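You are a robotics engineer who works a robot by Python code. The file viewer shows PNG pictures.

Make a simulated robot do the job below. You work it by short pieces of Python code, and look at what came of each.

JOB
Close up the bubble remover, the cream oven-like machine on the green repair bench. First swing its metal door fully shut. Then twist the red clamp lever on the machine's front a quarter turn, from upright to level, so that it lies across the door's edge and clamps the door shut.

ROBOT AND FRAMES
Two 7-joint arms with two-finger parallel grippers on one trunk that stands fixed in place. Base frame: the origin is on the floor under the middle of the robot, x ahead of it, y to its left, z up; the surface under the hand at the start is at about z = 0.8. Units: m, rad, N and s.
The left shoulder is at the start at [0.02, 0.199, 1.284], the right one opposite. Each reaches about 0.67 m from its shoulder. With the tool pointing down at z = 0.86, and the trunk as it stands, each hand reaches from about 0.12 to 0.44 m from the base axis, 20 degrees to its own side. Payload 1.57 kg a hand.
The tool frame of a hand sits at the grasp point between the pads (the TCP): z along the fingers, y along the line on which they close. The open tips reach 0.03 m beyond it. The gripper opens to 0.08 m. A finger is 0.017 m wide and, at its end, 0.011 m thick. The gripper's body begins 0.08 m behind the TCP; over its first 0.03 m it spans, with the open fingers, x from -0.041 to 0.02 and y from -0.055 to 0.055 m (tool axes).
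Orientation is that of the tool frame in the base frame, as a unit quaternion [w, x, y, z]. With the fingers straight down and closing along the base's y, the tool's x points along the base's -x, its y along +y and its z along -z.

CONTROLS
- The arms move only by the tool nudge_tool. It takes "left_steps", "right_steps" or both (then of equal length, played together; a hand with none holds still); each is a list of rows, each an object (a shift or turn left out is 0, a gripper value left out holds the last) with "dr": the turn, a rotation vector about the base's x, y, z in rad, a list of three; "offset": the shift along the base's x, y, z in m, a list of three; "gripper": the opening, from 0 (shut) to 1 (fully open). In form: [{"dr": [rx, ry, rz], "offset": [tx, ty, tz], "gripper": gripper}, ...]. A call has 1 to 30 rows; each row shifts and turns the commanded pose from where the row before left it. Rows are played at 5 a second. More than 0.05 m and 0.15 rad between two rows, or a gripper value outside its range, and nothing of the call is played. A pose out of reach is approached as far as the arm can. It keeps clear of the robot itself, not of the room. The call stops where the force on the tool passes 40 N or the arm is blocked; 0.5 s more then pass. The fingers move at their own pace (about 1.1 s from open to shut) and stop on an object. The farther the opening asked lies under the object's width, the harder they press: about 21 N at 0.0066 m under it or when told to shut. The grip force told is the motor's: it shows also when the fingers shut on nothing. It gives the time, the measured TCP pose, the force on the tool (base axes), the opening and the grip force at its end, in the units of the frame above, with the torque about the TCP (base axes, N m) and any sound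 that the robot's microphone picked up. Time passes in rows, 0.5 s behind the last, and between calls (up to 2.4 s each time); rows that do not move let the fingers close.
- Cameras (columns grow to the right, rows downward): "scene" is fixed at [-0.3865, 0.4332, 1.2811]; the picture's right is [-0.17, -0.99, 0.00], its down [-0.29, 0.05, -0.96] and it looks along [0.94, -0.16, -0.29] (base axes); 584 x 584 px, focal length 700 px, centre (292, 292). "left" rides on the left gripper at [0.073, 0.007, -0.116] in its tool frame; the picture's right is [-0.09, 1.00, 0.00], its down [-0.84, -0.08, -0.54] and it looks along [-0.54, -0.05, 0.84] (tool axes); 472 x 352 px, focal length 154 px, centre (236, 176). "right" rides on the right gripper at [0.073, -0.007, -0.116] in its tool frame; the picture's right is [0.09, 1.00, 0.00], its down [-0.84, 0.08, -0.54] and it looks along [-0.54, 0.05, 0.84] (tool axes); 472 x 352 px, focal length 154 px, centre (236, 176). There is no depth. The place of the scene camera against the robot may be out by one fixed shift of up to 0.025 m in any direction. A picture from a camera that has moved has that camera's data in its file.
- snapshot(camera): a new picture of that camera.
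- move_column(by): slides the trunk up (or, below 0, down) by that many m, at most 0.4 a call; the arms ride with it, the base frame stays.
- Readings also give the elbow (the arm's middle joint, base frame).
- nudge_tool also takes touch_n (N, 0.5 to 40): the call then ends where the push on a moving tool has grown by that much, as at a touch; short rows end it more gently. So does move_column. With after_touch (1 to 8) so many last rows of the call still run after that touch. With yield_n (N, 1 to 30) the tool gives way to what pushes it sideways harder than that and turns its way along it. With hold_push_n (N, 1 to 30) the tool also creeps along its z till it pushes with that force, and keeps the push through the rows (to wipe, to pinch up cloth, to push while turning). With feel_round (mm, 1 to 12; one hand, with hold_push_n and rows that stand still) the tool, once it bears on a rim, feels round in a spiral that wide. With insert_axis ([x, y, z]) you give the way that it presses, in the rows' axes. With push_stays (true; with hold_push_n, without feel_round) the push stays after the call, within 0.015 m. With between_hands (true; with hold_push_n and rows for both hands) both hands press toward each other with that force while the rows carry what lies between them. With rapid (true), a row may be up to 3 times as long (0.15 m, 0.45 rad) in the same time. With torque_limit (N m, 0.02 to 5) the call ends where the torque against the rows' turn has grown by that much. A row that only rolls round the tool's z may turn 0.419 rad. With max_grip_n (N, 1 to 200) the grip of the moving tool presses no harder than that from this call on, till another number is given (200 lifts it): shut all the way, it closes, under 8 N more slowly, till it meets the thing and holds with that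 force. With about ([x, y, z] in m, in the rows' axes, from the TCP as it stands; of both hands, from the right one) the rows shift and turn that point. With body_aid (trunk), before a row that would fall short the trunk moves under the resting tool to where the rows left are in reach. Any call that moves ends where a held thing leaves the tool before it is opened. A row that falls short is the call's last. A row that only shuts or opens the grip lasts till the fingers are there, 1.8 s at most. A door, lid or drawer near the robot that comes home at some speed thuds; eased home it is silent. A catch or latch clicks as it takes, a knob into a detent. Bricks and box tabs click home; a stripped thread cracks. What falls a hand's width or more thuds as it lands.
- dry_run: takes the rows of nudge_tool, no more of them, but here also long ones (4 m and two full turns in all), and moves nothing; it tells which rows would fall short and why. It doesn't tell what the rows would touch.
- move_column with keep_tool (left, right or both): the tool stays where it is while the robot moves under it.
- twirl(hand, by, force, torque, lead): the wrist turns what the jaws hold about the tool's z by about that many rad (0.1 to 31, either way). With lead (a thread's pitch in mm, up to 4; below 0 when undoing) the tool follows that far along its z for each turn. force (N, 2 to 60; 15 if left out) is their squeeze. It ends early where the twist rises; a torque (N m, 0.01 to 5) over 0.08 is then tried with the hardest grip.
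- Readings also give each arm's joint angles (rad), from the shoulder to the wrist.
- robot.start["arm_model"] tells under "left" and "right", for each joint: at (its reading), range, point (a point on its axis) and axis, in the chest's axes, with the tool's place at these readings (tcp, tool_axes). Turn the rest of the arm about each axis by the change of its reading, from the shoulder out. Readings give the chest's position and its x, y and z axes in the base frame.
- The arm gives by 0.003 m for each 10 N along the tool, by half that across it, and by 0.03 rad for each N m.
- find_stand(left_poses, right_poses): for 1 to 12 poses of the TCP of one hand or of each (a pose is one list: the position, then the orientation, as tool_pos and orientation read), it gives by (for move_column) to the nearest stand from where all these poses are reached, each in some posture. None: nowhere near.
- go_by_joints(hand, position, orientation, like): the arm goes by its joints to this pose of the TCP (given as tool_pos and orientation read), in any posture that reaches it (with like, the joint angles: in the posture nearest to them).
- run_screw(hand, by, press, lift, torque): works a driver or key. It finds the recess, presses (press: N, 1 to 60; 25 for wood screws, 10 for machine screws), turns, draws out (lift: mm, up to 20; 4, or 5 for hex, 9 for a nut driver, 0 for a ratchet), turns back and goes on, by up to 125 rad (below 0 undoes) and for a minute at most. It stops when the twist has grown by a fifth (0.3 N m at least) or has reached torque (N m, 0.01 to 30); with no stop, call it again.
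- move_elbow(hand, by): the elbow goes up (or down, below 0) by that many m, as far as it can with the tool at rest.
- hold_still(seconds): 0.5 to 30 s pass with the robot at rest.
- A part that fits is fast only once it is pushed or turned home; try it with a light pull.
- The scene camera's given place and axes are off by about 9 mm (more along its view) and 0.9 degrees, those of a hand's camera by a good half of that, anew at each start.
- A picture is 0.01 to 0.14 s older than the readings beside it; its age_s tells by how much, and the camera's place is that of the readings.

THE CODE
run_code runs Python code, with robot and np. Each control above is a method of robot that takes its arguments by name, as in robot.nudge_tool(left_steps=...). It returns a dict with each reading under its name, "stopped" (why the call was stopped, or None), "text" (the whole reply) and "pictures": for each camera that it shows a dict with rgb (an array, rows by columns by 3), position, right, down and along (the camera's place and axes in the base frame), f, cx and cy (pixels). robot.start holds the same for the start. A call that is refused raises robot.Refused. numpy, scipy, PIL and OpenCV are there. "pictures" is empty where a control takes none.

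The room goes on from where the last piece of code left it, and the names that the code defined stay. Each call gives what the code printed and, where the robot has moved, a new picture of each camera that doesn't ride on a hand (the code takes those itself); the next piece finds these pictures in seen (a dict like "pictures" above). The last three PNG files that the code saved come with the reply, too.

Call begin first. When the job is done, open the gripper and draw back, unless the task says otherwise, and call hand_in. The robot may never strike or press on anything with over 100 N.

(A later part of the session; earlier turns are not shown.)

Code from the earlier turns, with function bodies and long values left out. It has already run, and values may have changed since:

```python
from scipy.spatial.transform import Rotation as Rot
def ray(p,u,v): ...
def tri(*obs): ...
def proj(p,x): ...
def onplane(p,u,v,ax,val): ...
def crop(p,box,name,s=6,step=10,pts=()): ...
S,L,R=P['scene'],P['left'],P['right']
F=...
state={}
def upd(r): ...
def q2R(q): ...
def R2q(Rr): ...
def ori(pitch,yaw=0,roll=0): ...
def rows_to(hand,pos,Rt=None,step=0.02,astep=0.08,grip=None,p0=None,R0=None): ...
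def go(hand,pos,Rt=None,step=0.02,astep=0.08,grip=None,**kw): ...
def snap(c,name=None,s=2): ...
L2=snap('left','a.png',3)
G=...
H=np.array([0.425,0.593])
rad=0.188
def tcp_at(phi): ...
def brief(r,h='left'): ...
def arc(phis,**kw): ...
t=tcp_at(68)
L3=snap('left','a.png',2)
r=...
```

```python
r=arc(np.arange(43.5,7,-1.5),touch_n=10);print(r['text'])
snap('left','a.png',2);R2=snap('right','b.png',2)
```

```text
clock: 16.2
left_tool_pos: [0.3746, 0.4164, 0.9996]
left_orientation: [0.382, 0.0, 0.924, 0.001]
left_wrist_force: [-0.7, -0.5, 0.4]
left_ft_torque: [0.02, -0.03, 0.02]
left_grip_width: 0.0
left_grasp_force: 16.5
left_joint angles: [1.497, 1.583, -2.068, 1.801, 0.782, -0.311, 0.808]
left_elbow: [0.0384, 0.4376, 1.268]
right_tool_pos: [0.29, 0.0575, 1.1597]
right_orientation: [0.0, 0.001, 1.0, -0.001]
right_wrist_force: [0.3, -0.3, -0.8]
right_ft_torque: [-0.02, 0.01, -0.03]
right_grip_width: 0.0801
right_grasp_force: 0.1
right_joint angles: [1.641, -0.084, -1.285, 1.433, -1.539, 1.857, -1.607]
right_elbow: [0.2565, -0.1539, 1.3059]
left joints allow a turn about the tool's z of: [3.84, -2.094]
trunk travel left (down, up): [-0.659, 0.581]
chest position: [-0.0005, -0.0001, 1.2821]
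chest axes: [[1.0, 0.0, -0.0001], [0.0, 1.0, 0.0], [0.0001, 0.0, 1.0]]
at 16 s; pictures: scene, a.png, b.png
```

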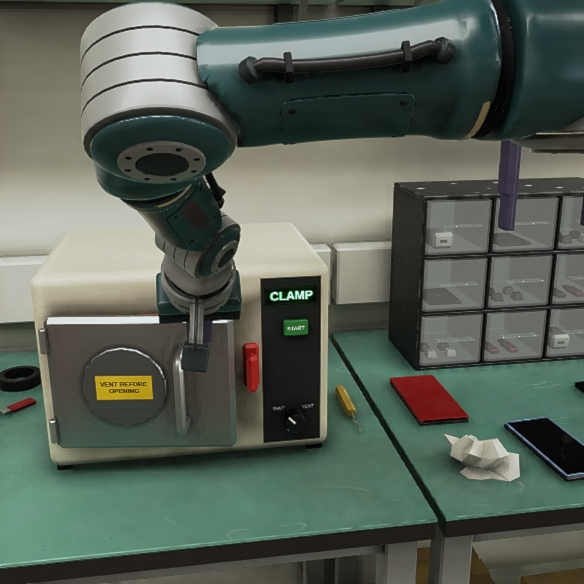

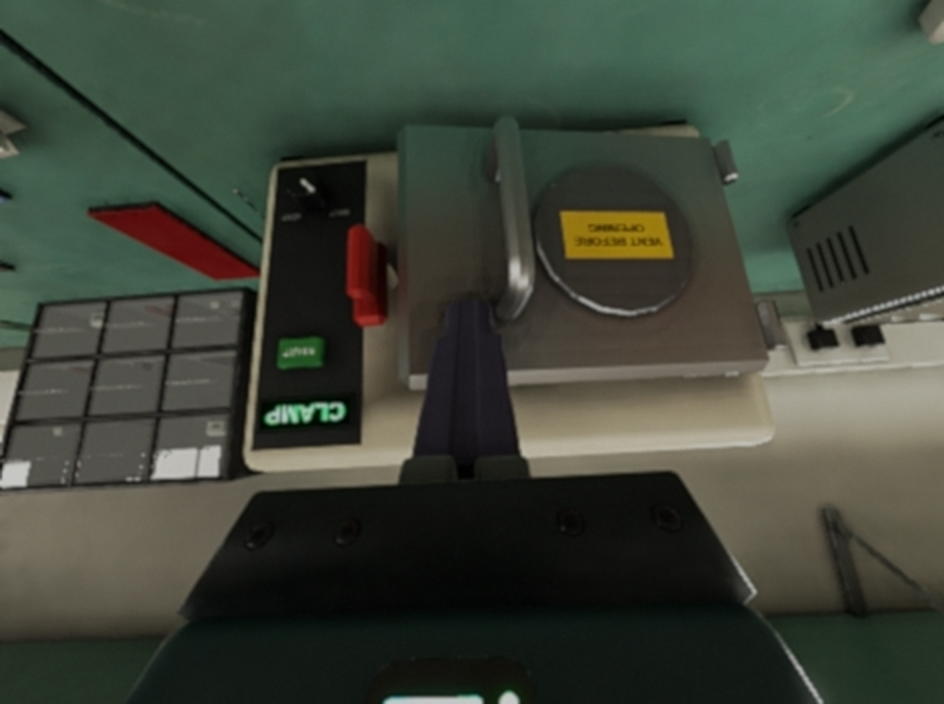

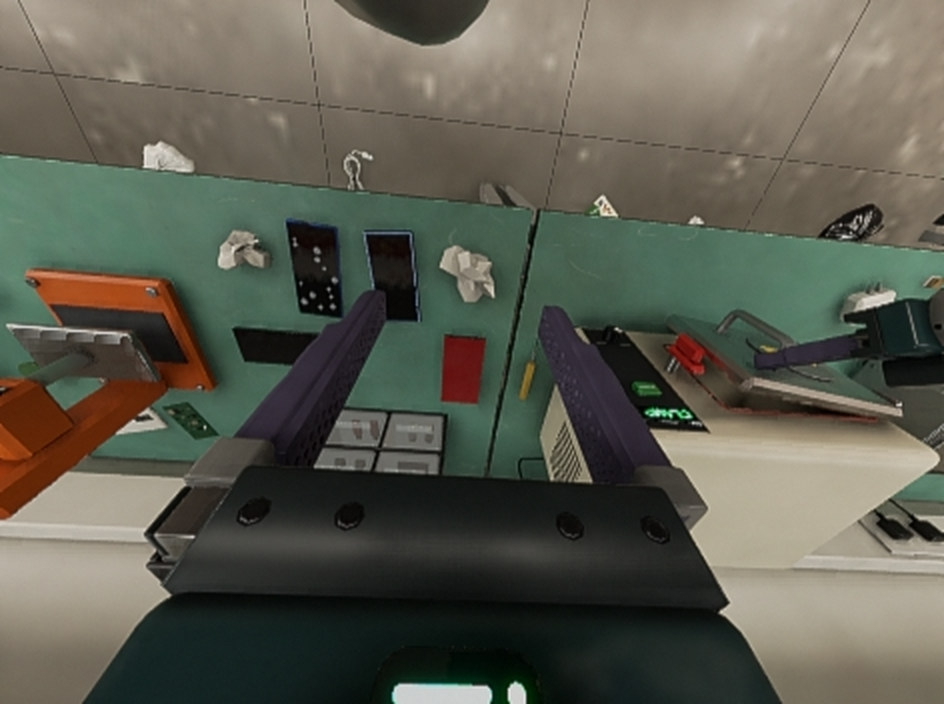

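```python
r=upd(robot.nudge_tool(left_steps=[{'offset':[0.0014,-0.00005,0]}]*30,touch_n=6));print(r['text'])
L4=snap('left','a.png',2);R3=snap('right');crop(R3,(300,130,472,240),'b.png',7)
```

```text
clock: 21.0
left_tool_pos: [0.4011, 0.4147, 1.0]
left_orientation: [0.382, 0.0, 0.924, 0.001]
left_wrist_force: [-2.6, 1.5, 0.1]
left_ft_torque: [0.02, 0.0, -0.01]
left_grip_width: 0.0
left_grasp_force: 16.5
left_joint angles: [1.496, 1.47, -2.061, 1.693, 0.846, -0.3, 0.796]
left_elbow: [0.0679, 0.4357, 1.2696]
right_tool_pos: [0.2898, 0.0576, 1.1596]
right_orientation: [-0.001, 0.001, 1.0, -0.001]
right_wrist_force: [0.5, 0.2, 0.1]
right_ft_torque: [0.02, -0.04, 0.01]
right_grip_width: 0.0801
right_grasp_force: 0.1
right_joint angles: [1.62, -0.089, -1.265, 1.436, -1.564, 1.874, -1.607]
right_elbow: [0.2539, -0.1519, 1.3029]
left joints allow a turn about the tool's z of: [4.014, -2.269]
trunk travel left (down, up): [-0.659, 0.581]
chest position: [-0.0006, -0.0001, 1.2836]
chest axes: [[1.0, 0.0, -0.0004], [0.0, 1.0, 0.0001], [0.0004, -0.0001, 1.0]]
stopped in row 22 (left hand): the force on the tool changed by as much as was asked; the commanded pose now lies on the row's line, as far along as the tool got
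at 21 s; pictures: scene, a.png, b.png
```

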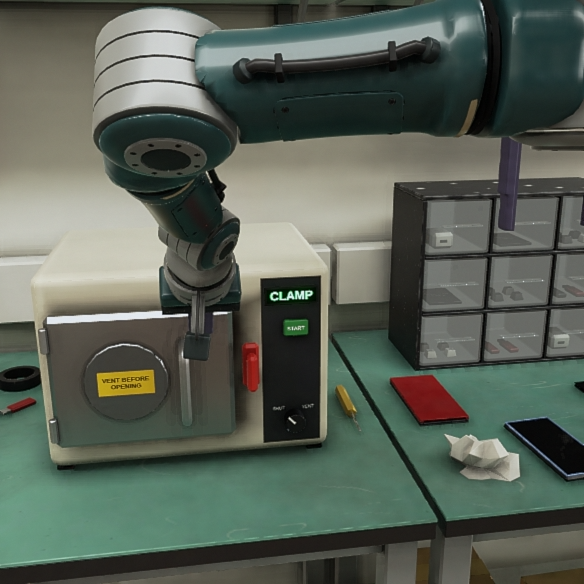

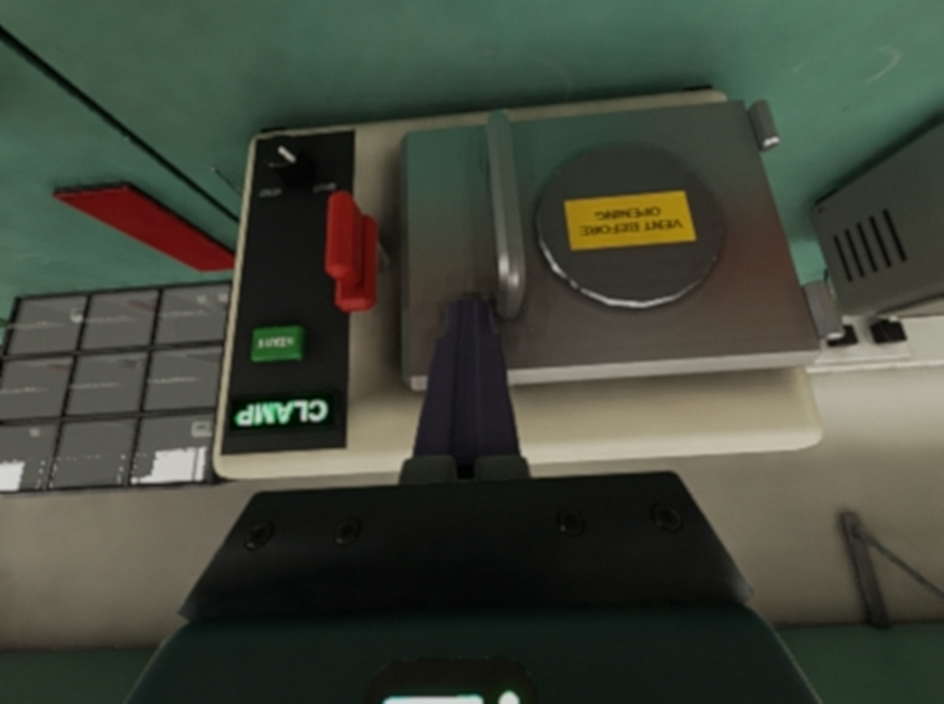

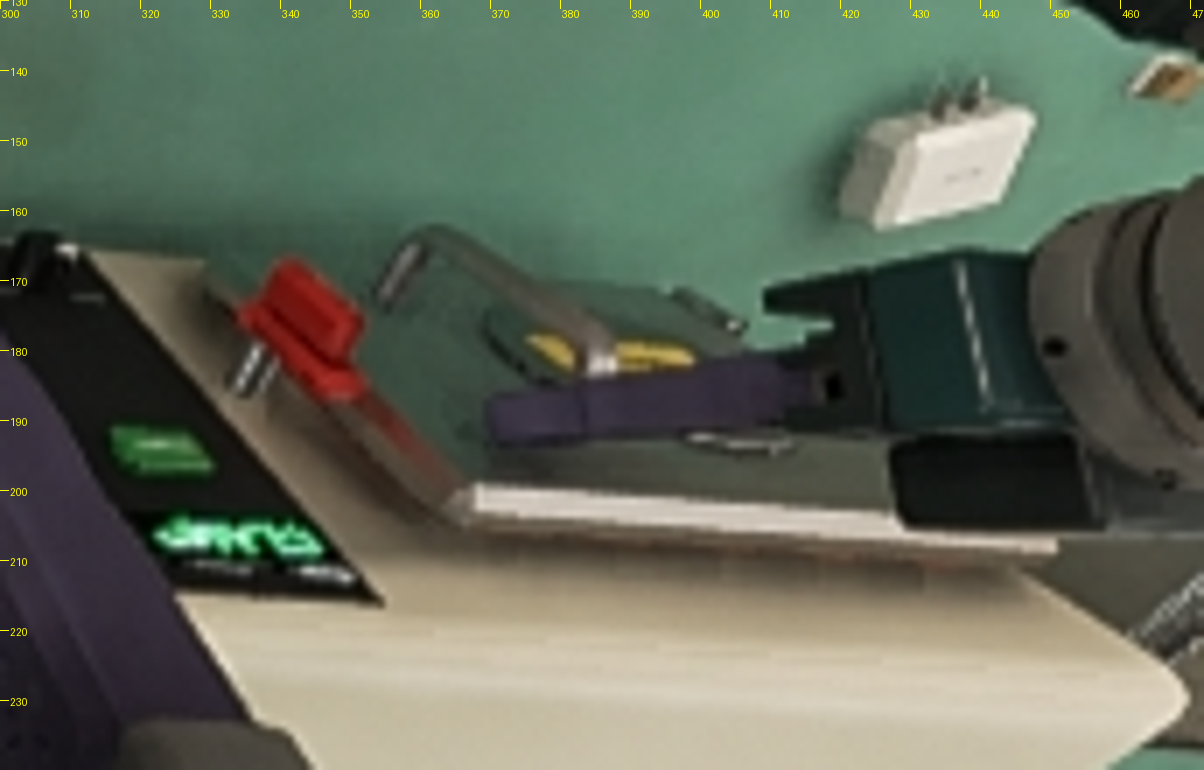

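```python
r=upd(robot.nudge_tool(left_steps=[{'offset':[0.0005,0,0]}]*10,touch_n=7));brief(r)
r=upd(robot.hold_still(seconds=0.5));brief(r)
Sa=snap('scene');Ra=snap('right')
r=upd(robot.nudge_tool(left_steps=[{'offset':[-0.001,0,0]}]*5+[{'offset':[-0.01,0,0]}]*8));brief(r)
Sb=snap('scene');Rb=snap('right');L5=snap('left','c.png',3)
crop(Ra,(300,130,472,240),'a.png',7);crop(Rb,(300,130,472,240),'b.png',7)
```

```text
{'stopped': "stopped in row 9 (left hand): the force on the tool changed by as much as was asked; the commanded pose now lies on the row's line, as far along as the tool got", 'clock': 23.3, 'left_tool_pos': [0.4011, 0.4148, 0.9997], 'left_orientation': [0.382, 0.0, 0.924, 0.001], 'left_wrist_force': [-2.0, -0.6, -0.7], 'left_ft_torque': [0.04, 0.01, 0.0], 'left_grip_width': 0.0, 'left_elbow': [0.0679, 0.4357, 1.2696]}
{'stopped': None, 'clock': 23.8, 'left_tool_pos': [0.4011, 0.4148, 0.9997], 'left_orientation': [0.382, 0.0, 0.924, 0.001], 'left_wrist_force': [-2.0, 1.4, -0.1], 'left_ft_torque': [-0.03, 0.03, 0.01], 'left_grip_width': 0.0, 'left_elbow': [0.0679, 0.4357, 1.2696]}
  > left_mean force: [-2.61, 0.52, 0.66]
  > right_mean force: [0.26, 0.01, -0.01]
{'stopped': None, 'clock': 26.7, 'left_tool_pos': [0.3167, 0.4166, 1.0003], 'left_orientation': [0.383, 0.0, 0.924, 0.001], 'left_wrist_force': [0.7, -0.9, 0.5], 'left_ft_torque': [-0.03, -0.01, -0.01], 'left_grip_width': 0.0, 'left_elbow': [-0.0136, 0.436, 1.2774]}
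at 27 s; pictures: scene, c.png, a.png, b.png
```

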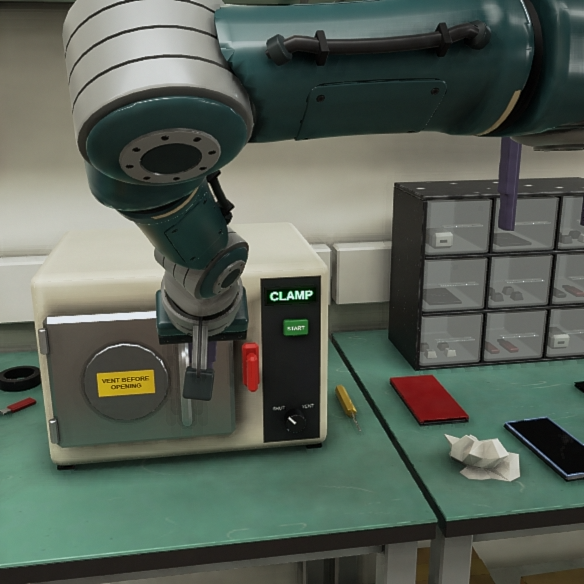

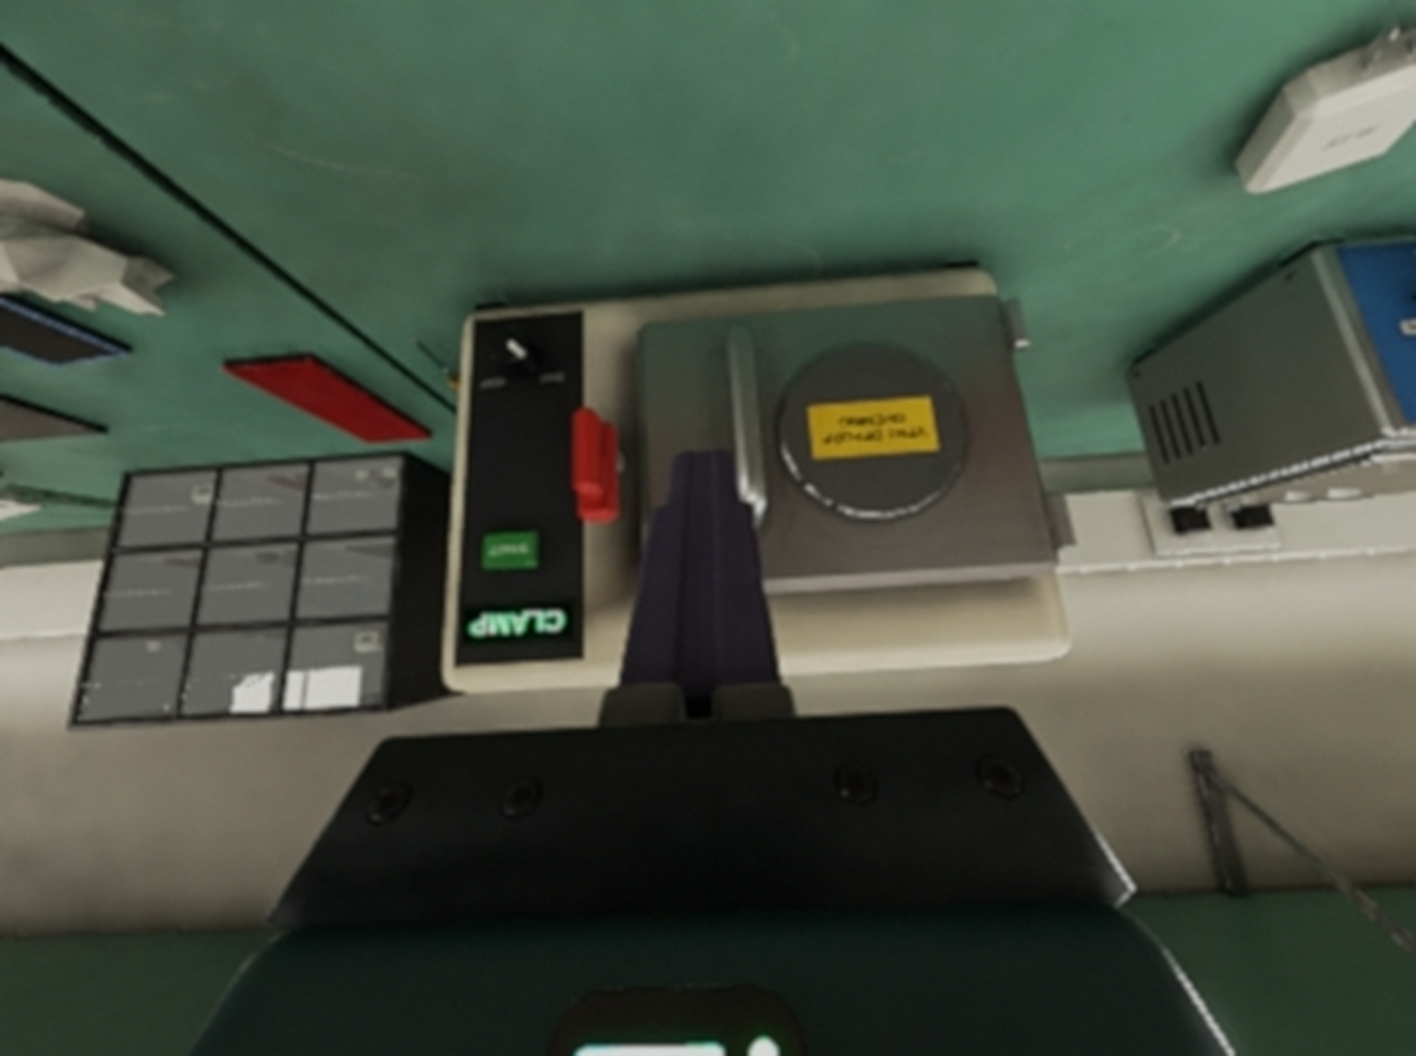

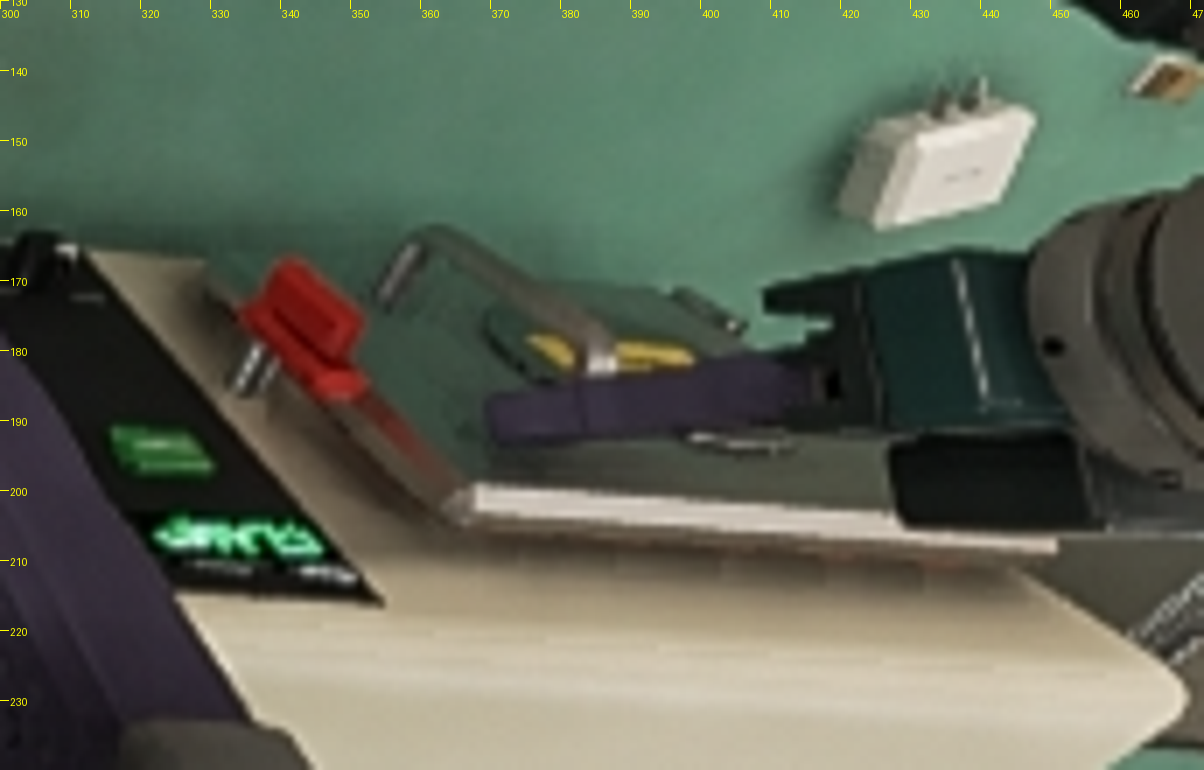

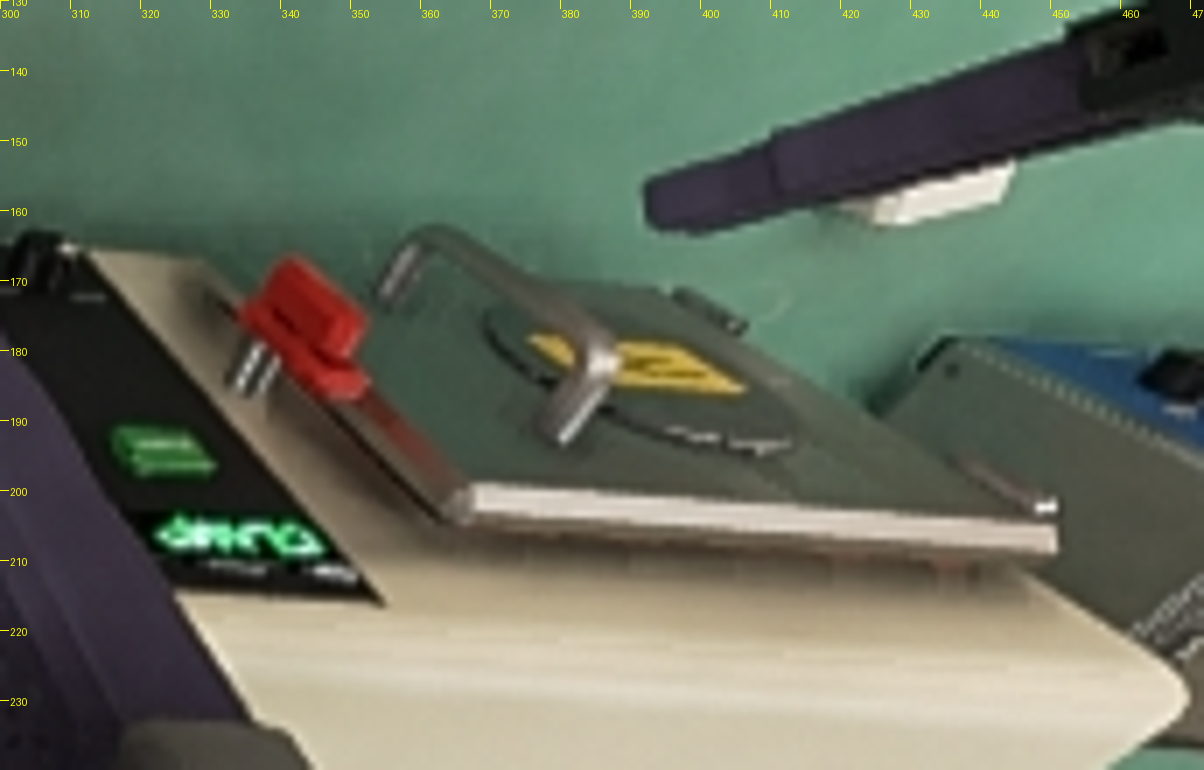

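```python
rows=rows_to('left',[0.31,0.3505,0.93],ori(90),grip=0.5)
rows2=rows_to('left',[0.378,0.3505,0.924],ori(90),p0=[0.31,0.3505,0.93],R0=ori(90),step=0.04)
print(robot.dry_run(left_steps=rows+rows2+[{'dr':[-np.pi/2/8,0,0]}]*9)['text'])
print(onplane(S,60,468,0,0.46),onplane(S,314,447,0,0.46))
crop(L5,(175,120,225,190),'a.png',14,5);crop(L4,(150,85,210,165),'b.png',12,5);crop(Sb,(225,330,275,400),'c.png',14,5)
```

```text
left hand would fall short: row 13, 14, 15, 16, 17, 18, 19, 20, 21 (row 13: joint 7 at its end (1 is at the shoulder); short by 0.0 m and 0.087 rad; another posture of the arm reaches the last pose; with body_aid the robot looks for a place from which the rows are in reach)
[0.46   0.5964 0.7935] [0.46   0.258  0.7921]
at 27 s; pictures: scene, a.png, b.png, c.png
```

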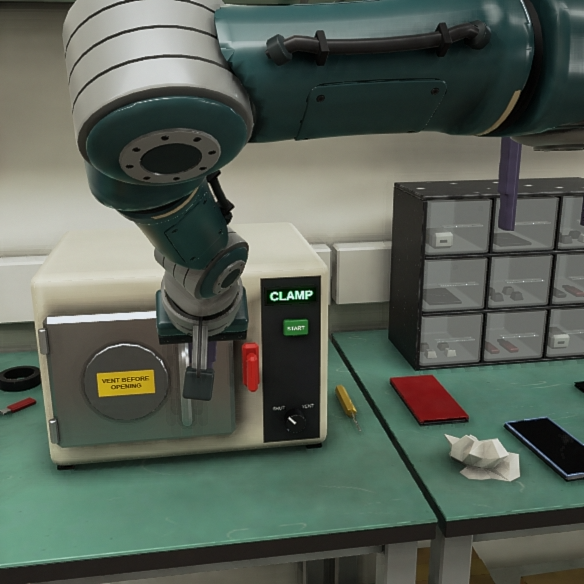

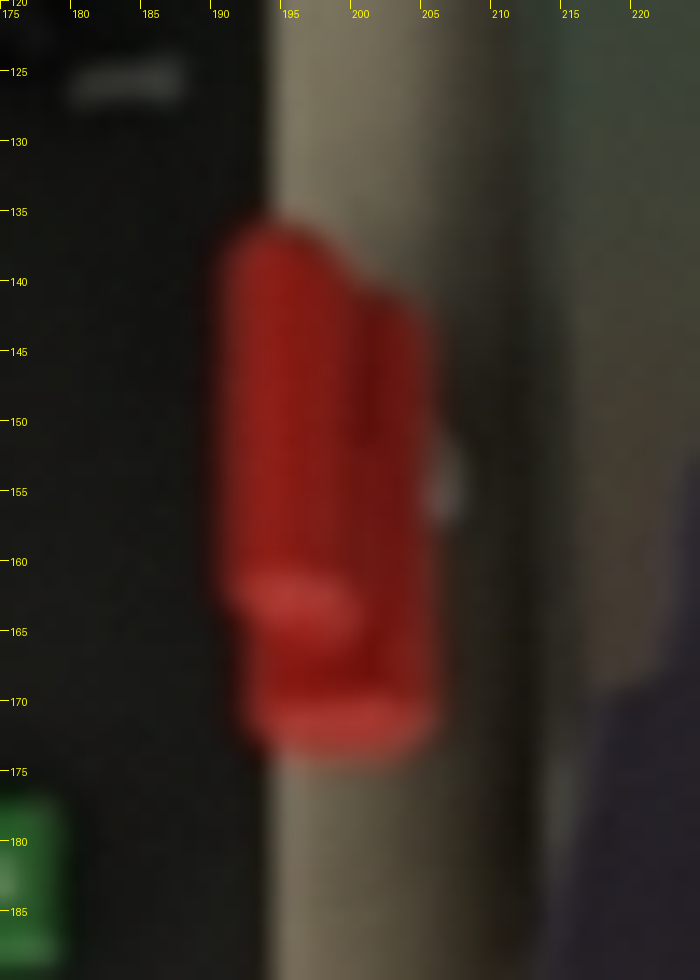

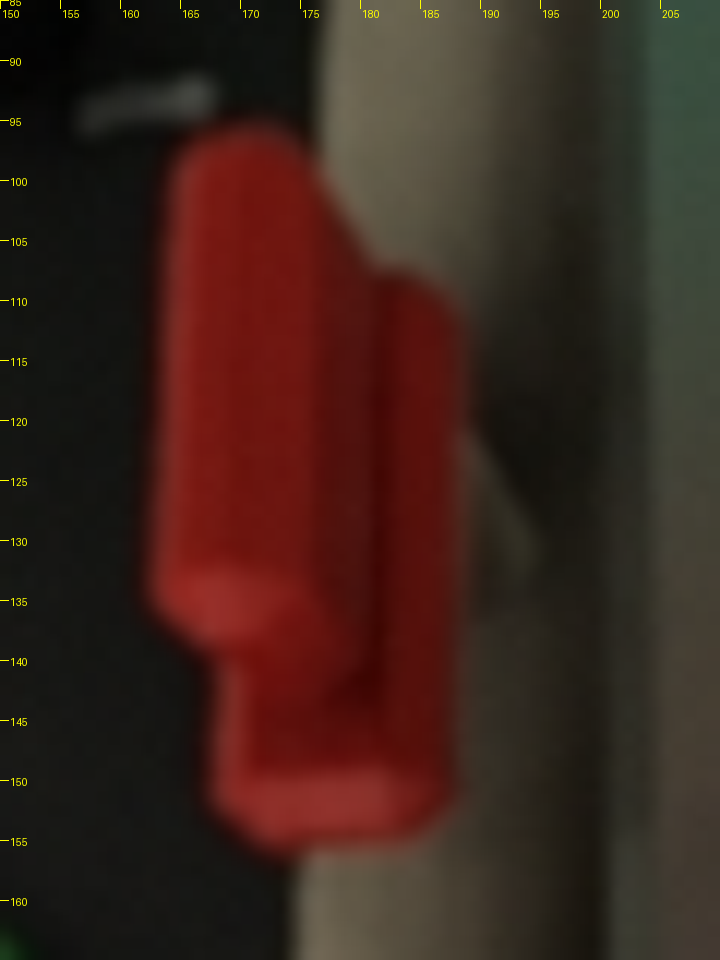

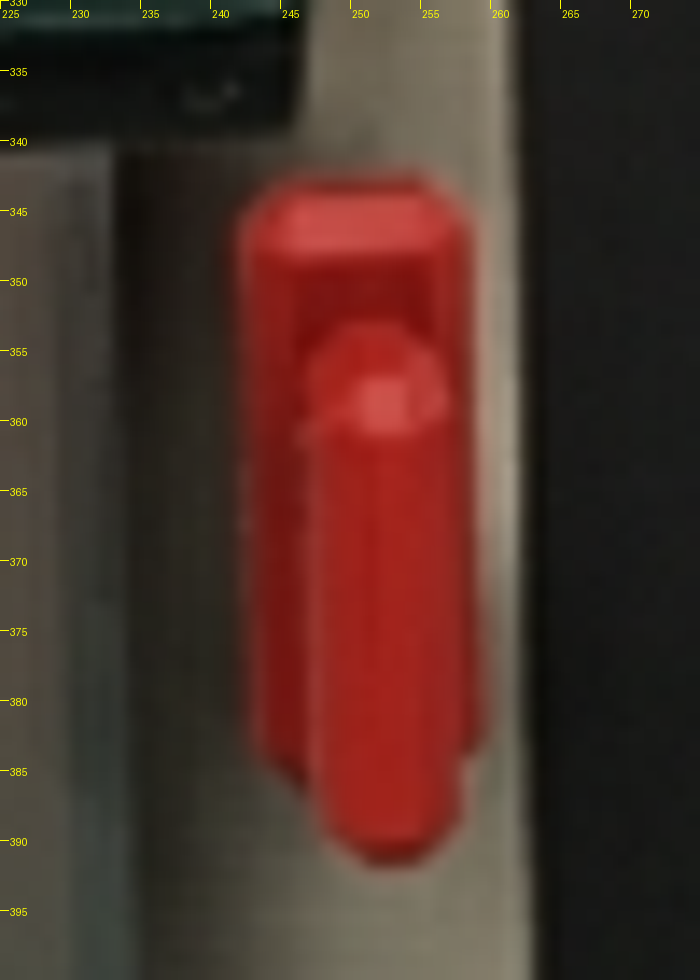

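```python
pa=[0.30,0.3505,0.97]
rowsA=rows_to('left',pa,ori(90,0,60),grip=0.5,astep=0.1)
rowsB=rows_to('left',[0.31,0.3505,0.935],ori(90,0,180),p0=pa,R0=ori(90,0,60),astep=0.14)
print(len(rowsA),len(rowsB),rowsB[0])
print(robot.dry_run(left_steps=rowsA+rowsB)['text'])
c=rows_to('left',pa,ori(90,0,60),astep=0.3,step=0.1)+rows_to('left',[0.31,0.3505,0.935],ori(90,0,180),p0=pa,R0=ori(90,0,60),astep=0.4)
rows2=rows_to('left',[0.378,0.3505,0.924],ori(90,0,180),p0=[0.31,0.3505,0.935],R0=ori(90,0,180),step=0.04)
print(robot.dry_run(left_steps=c+rows2+[{'dr':[-np.pi/2/8,0,0]}]*9)['text'])
```

```text
13 15 {'offset': [0.0006666666666666673, 0.0, -0.002333333333333328], 'dr': [0.1396263401595464, 4.968178501246879e-34, -2.6849624216310664e-17]}
every row is in reach
every row is in reach
at 27 s; pictures: scene
```

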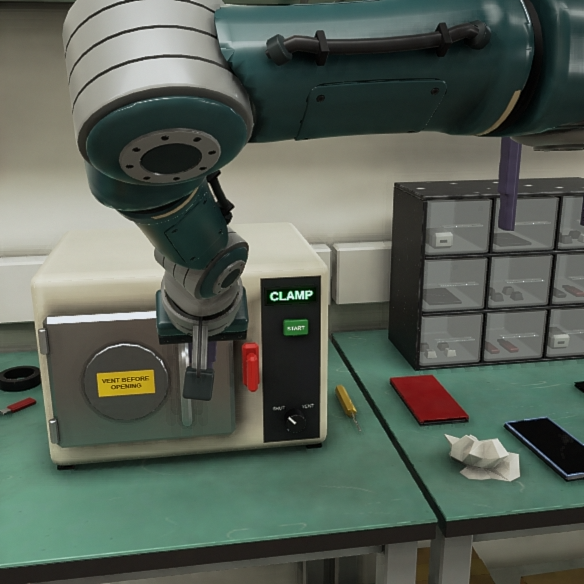

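```python
r=upd(robot.nudge_tool(left_steps=rowsA+rowsB));brief(r)
r=go('left',[0.32,0.3505,0.926],ori(90,0,180),step=0.005,astep=0.03);print(r['text'])
L6=snap('left','a.png',3);R6=snap('right');crop(R6,(290,100,472,240),'b.png',7)
```

```text
{'stopped': None, 'clock': 32.7, 'left_tool_pos': [0.3096, 0.3484, 0.936], 'left_orientation': [0.002, 0.706, -0.002, 0.708], 'left_wrist_force': [-0.4, -1.0, -0.2], 'left_ft_torque': [-0.04, -0.01, 0.0], 'left_grip_width': 0.04, 'left_elbow': [0.088, 0.3884, 1.1552]}
clock: 33.7
left_tool_pos: [0.3215, 0.3507, 0.9257]
left_orientation: [-0.002, 0.707, 0.002, 0.707]
left_wrist_force: [-0.4, 0.1, 0.4]
left_ft_torque: [0.03, -0.04, 0.0]
left_grip_width: 0.04
left_grasp_force: 0.1
left_joint angles: [0.564, 0.956, -2.087, 1.29, -1.255, -1.522, -0.257]
left_elbow: [0.0923, 0.3806, 1.1462]
right_tool_pos: [0.2901, 0.0575, 1.1597]
right_orientation: [0.0, 0.001, 1.0, -0.001]
right_wrist_force: [-0.2, -1.0, -0.9]
right_ft_torque: [-0.04, -0.02, 0.02]
right_grip_width: 0.0801
right_grasp_force: 0.0
right_joint angles: [1.618, -0.089, -1.267, 1.438, -1.566, 1.873, -1.607]
right_elbow: [0.2539, -0.1519, 1.3029]
left joints allow a turn about the tool's z of: [2.793, -3.142]
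trunk travel left (down, up): [-0.659, 0.581]
chest position: [-0.0001, 0.0012, 1.2839]
chest axes: [[1.0, 0.0, 0.0], [0.0, 1.0, 0.0], [0.0, 0.0, 1.0]]
at 34 s; pictures: scene, a.png, b.png
```

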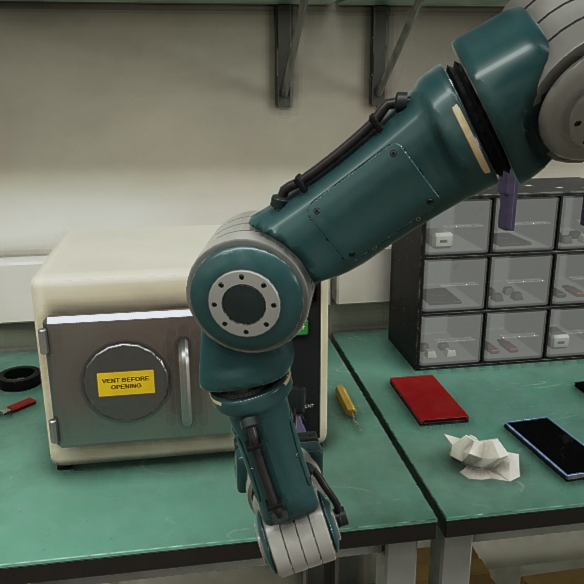

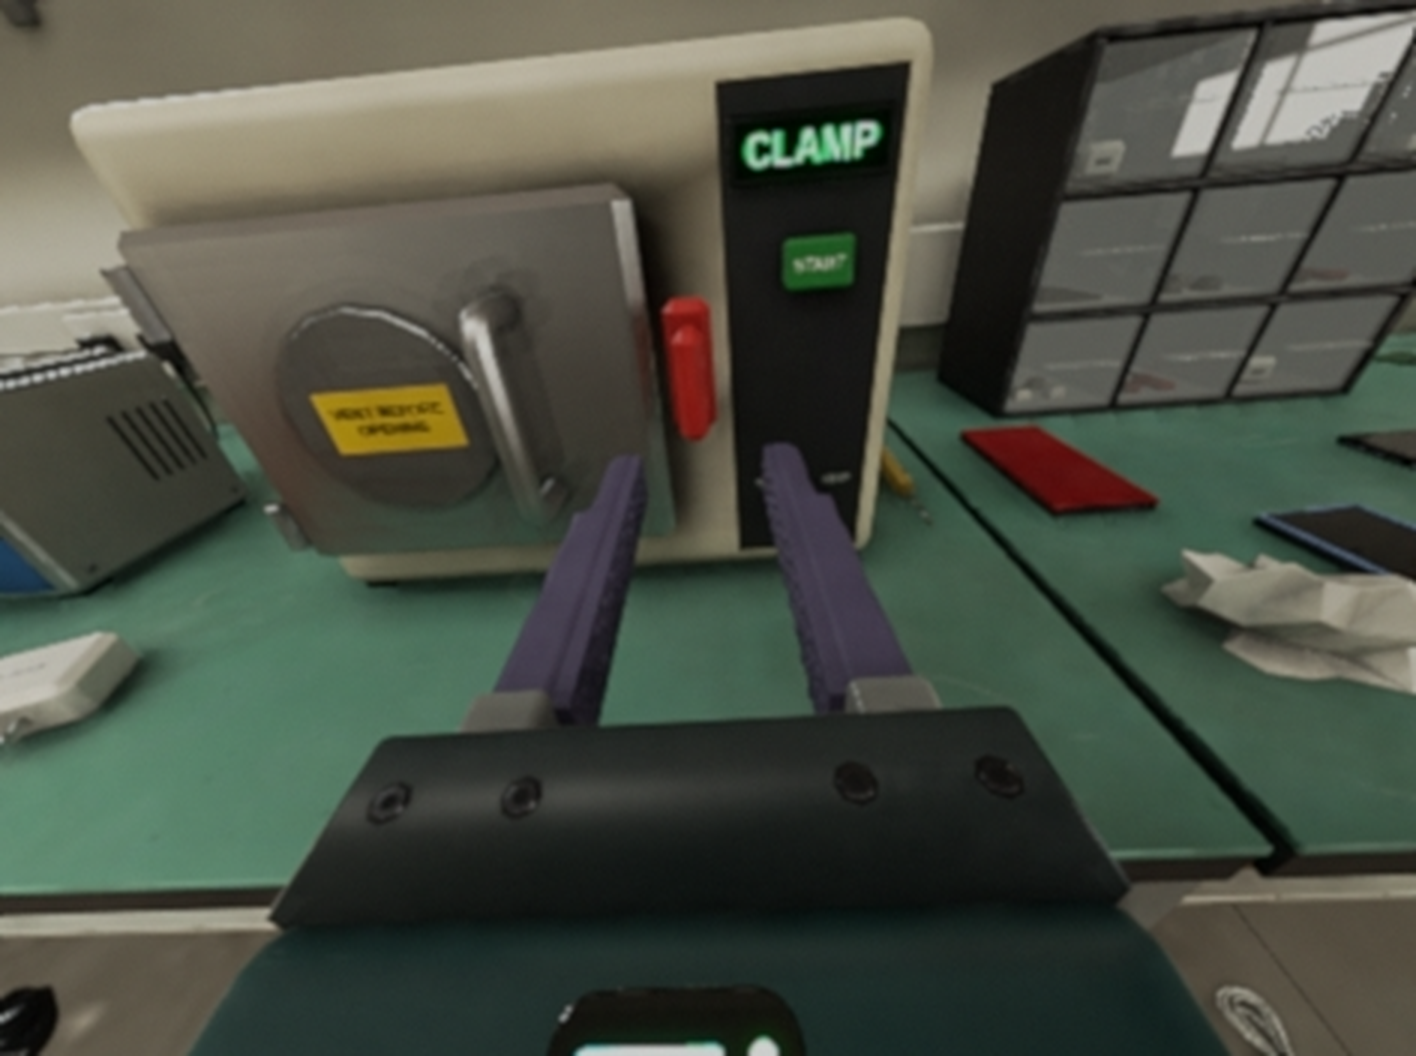

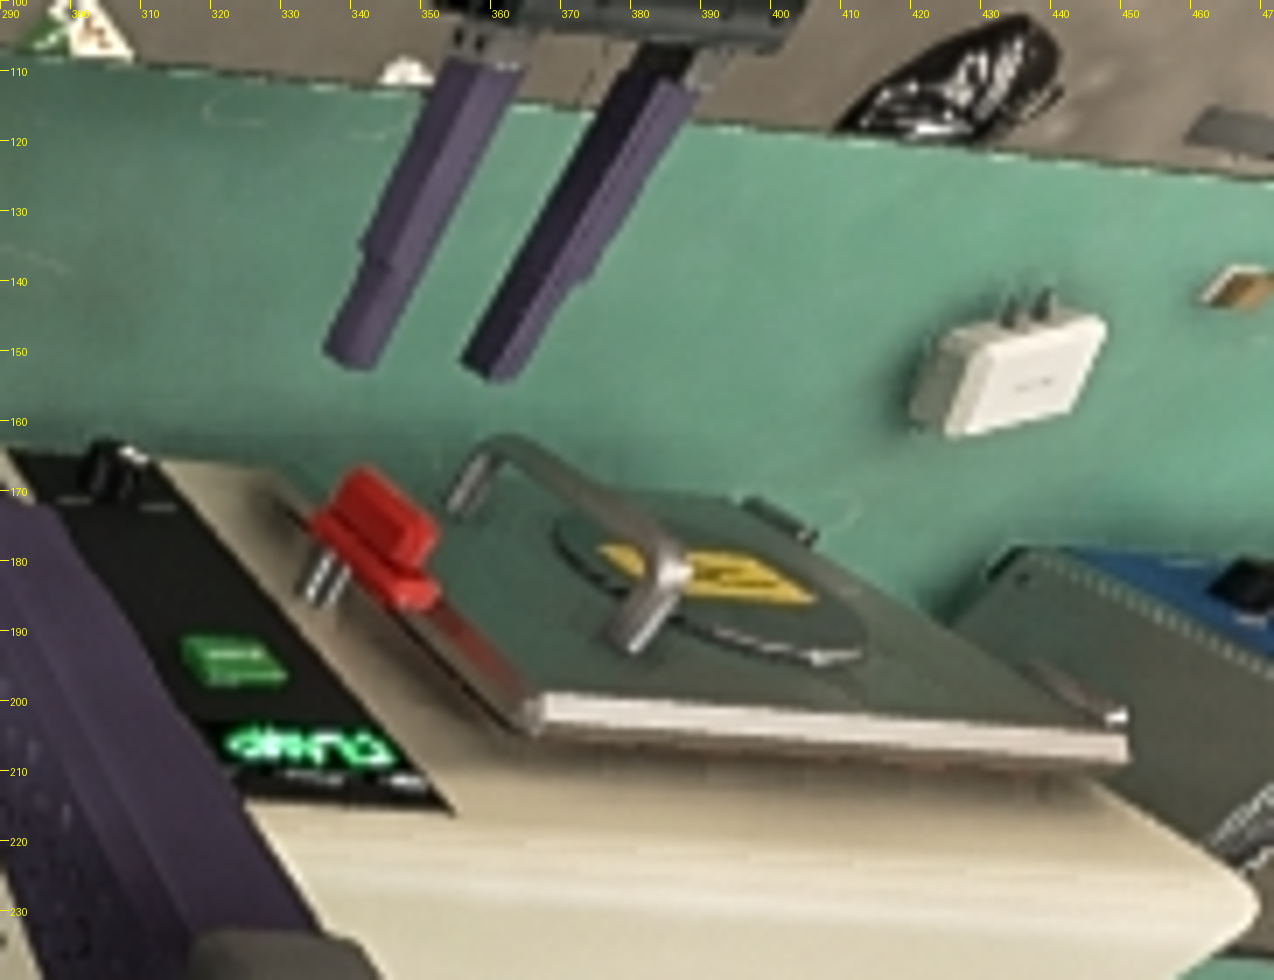

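```python
crop(L6,(200,85,280,165),'a.png',12,5,pts=[[0.394,0.3505,0.95],[0.394,0.3505,0.912],[0.412,0.3505,0.968],[0.3515,0.3707,0.9342],[0.3515,0.3307,0.9342]])
print('fin top front chamfer',tri((S,252,358.8),(L4,168,135),(L5,194.5,162.5),(L6,229.3,112.5),(R6,351.5,175)))
print('fin bottom',tri((S,253,390.5),(L4,169.5,97),(L5,194.5,137),(L6,232,145),(R6,342,167)))
print('bar top chamfer',tri((S,250.5,346),(L4,176.5,151.5),(L5,199,171.5),(L6,229,102),(R6,350,184.5)))
print('door TR',tri((L4,209,191),(L6,207,66),(R6,367.5,201)))
print('door BR',tri((L4,203,66.5),(L6,222,177),(S,233.5,433)))
print('label',tri((L5,291.3,142.3),(L6,130.5,139.3),(S,126.5,383),(L4,315,110)))
print('shaft',tri((R6,335,185.5),(L2,152.5,130)))
print('tips in R6', proj(R6,[0.3515,0.3252,0.9257]),proj(R6,[0.3515,0.3762,0.9257]))
```

```text
fin top front chamfer (array([0.3932, 0.3521, 0.9593]), [[-2.5, -1.4], [-2.9, -0.0], [-1.2, -0.4], [2.3, 4.5], [1.8, 1.4]])
fin bottom (array([0.394 , 0.3524, 0.9185]), [[-3.2, -2.4], [-2.4, 0.0], [-1.1, -0.7], [2.8, 4.3], [1.4, 1.3]])
bar top chamfer (array([0.4135, 0.3521, 0.9681]), [[-2.9, -1.5], [-1.5, 0.6], [-1.3, -0.1], [2.3, 3.9], [1.4, 0.8]])
door TR (array([0.4309, 0.3782, 1.0082]), [[-3.7, -0.1], [-0.5, 3.7], [2.0, 1.5]])
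door BR (array([0.4279, 0.3776, 0.8482]), [[-1.9, -0.3], [2.5, 3.2], [-5.1, -4.6]])
label (array([0.4141, 0.4998, 0.9336]), [[-0.7, 0.3], [-0.1, 3.3], [-0.2, -4.6], [0.1, -1.4]])
shaft (array([0.4483, 0.3509, 0.9256]), [[0.3, 0.7], [-0.6, -0.8]])
tips in R6 (np.float64(342.5935397183965), np.float64(153.9303991005234)) (np.float64(362.4074695937836), np.float64(155.663847504033))
at 34 s; pictures: a.png
```

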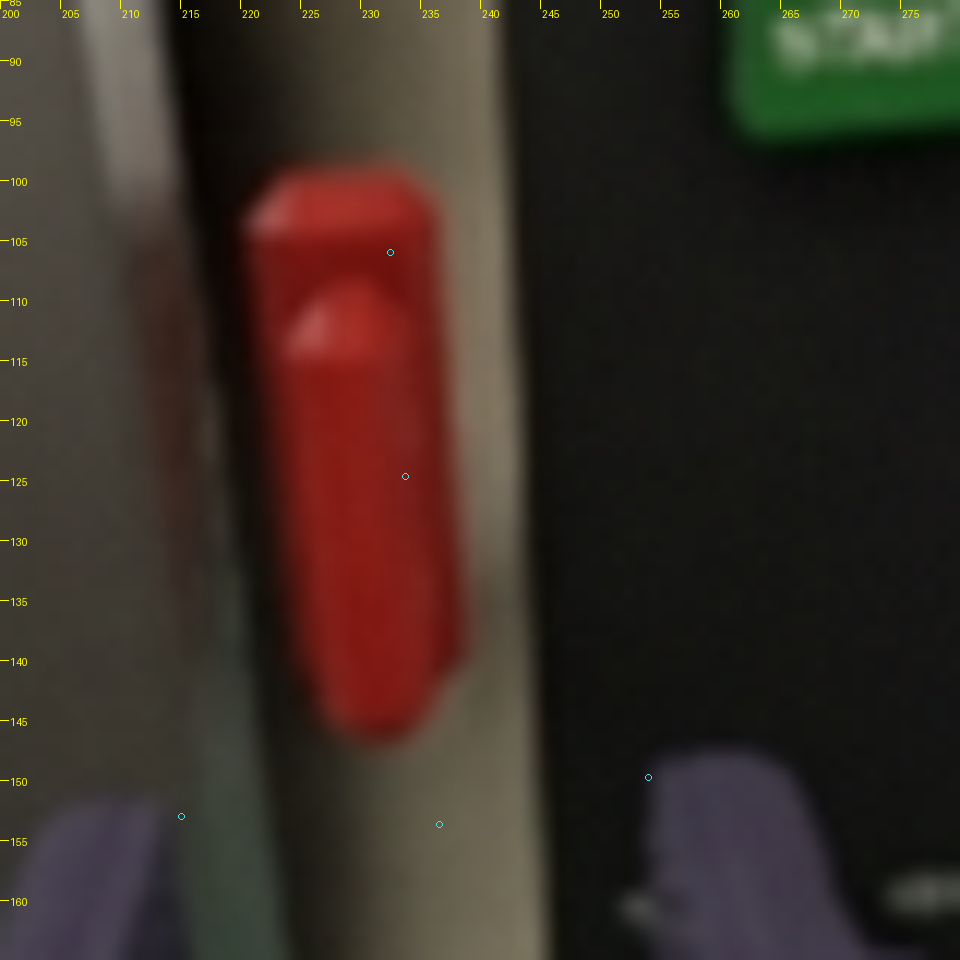

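```python
from scipy.optimize import least_squares
cam={id(x):'L' for x in (L,L2,L3,L4,L5,L6)};cam.update({id(x):'R' for x in (R,R6,Rb)});cam.update({id(x):'S' for x in (S,Sb)})
O={
'panelTL':F['panelTL']+[(L2,141,174.7),(L4,173.3,223.3),(L5,194.3,219),(L6,238.7,27.7)],
'panelTR':F['panelTR']+[(L2,110,177),(L4,111,226.7),(L5,151.7,221.7),(L6,303.5,21)],
'panelBL':F['panelBL']+[(L4,177.5,65.3),(L5,194.3,103.7),(L6,246.5,183)],
'panelBR':F['panelBR']+[(L4,128.5,69.3),(L5,158.5,106)],
'start':F['start']+[(L2,124.3,148.7),(L4,138,171.3),(L5,169.7,183.3),(L6,273.3,88)],
'sealTR':F['sealTR']+[(L2,164,156.7)],
'sealBR':F['sealBR'],'sealTL':F['sealTL'],'sealBL':F['sealBL'],
'finTop':[(S,252,358.8),(L4,168,135),(L5,194.5,162.5),(L6,229,113),(R6,351.5,175)],
'finBot':[(S,253,390.5),(L4,169.5,97),(L5,194.5,137),(L6,231.7,145.3),(R6,342,167)],
'barTop':[(S,250.5,346),(L4,176.5,151.5),(L5,199,171.5),(L6,228.5,102.5),(R6,350,184.5)],
'shaft':[(R6,335,185.5),(L2,152.8,130)],
'label':[(L5,291.3,142.3),(L6,130.5,139.3),(S,126.5,383),(L4,315,110)],
'doorTopFree':F['doorTopFree']+[(L2,149.3,89.3)],
'doorBotFree':F['doorBotFree'],
'hT':[(S,105,396.5),(L2,196,89.5)],'hB':[(S,112.5,476.5),(L2,196.7,36)],
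'hinge':F['hinge']+[(L2,253.5,145.3)],
}
K=[(R6,340.3,151.3,[0.3515,0.3252,0.9257]),(R6,360,153,[0.3515,0.3762,0.9257]),
   (S,197,267,[0.312,0.3703+0.045,1.0997]),(S,288.5,263,[0.312,0.3703-0.045,1.0997]),
   (L6,213,151.5,[0.3515,0.3707,0.9335]),(L6,254,148.5,[0.3515,0.3307,0.9335])]
def corr(p,c):
    M=np.array([p['right'],p['down'],p['along']]).T
    M2=M@Rot.from_rotvec(c[3:]).as_matrix()
    return dict(p,position=p['position']+M@c[:3],right=M2[:,0],down=M2[:,1],along=M2[:,2])
names=list(O);x0=np.concatenate([np.zeros(18)]+[tri(*O[n])[0] for n in names])
sig=np.array([0.003]*3+[0.006]*3+[0.003]*3+[0.006]*3+[0.012]*3+[0.01]*3)
def res(x):
    C={'L':x[:6],'R':x[6:12],'S':x[12:18]};out=list(x[:18]/sig)
    for i,n in enumerate(names):
        for p,u,v in O[n]:
            out+=list((np.array(proj(corr(p,C[cam[id(p)]]),x[18+3*i:21+3*i]))-[u,v])/0.7)
    for p,u,v,X in K: out+=list((np.array(proj(corr(p,C[cam[id(p)]]),X))-[u,v])/1.0)
    return np.array(out)
sol=least_squares(res,x0,loss='soft_l1');x=sol.x
print(x[:18].reshape(3,6).round(4),np.sqrt(np.mean(res(x)**2)))
for i,n in enumerate(names):print(n,x[18+3*i:21+3*i].round(4))
CC={'L':x[:6],'R':x[6:12],'S':x[12:18]}
```

```text
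[[-0.0005  0.0021 -0.0002  0.0005  0.0097 -0.012 ]
 [ 0.0035  0.0032 -0.0009 -0.0059  0.0056  0.0007]
 [ 0.0062 -0.0006  0.0163  0.0032 -0.016   0.0014]] 0.604751111260545
panelTL [0.4492 0.3371 1.0439]
panelTR [0.45   0.2622 1.044 ]
panelBL [0.4495 0.3368 0.8211]
panelBR [0.4497 0.2626 0.8203]
start [0.4427 0.2947 0.98  ]
sealTR [0.4488 0.386  1.0036]
sealBR [0.4512 0.3864 0.8556]
sealTL [0.4504 0.5847 1.0003]
sealBL [0.452  0.5867 0.8496]
finTop [0.3949 0.3547 0.9619]
finBot [0.3946 0.3549 0.9218]
barTop [0.4144 0.3549 0.9706]
shaft [0.4497 0.3551 0.932 ]
label [0.4224 0.5045 0.9305]
doorTopFree [0.246  0.4779 1.0108]
doorBotFree [0.2458 0.4797 0.8462]
hT [0.2879 0.5127 0.9758]
hB [0.2896 0.5129 0.8839]
hinge [0.421  0.5941 1.0033]
at 34 s; pictures: none, as the robot has not moved
```

```python
brief(go('left',[0.345,0.355,0.932],ori(90,0,180),step=0.006,grip=0.4))
r=go('left',[0.378,0.355,0.932],ori(90,0,180),step=0.004,touch_n=5);brief(r)
L7=snap('left');crop(L7,(170,80,310,190),'a.png',8,10);R7=snap('right');crop(R7,(300,130,400,220),'b.png',10)
```

```text
{'stopped': None, 'clock': 35.1, 'left_tool_pos': [0.3458, 0.3535, 0.9325], 'left_orientation': [-0.001, 0.709, 0.003, 0.706], 'left_wrist_force': [-0.4, 0.7, -0.1], 'left_ft_torque': [0.0, 0.0, -0.03], 'left_grip_width': 0.032, 'left_elbow': [0.1025, 0.3837, 1.1494]}
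{'stopped': None, 'clock': 37.4, 'left_tool_pos': [0.3759, 0.3564, 0.9317], 'left_orientation': [0.001, 0.704, 0.0, 0.71], 'left_wrist_force': [-0.5, -0.2, -0.1], 'left_ft_torque': [0.04, 0.0, -0.01], 'left_grip_width': 0.032, 'left_elbow': [0.1142, 0.3722, 1.1465]}
at 37 s; pictures: scene, a.png, b.png
```

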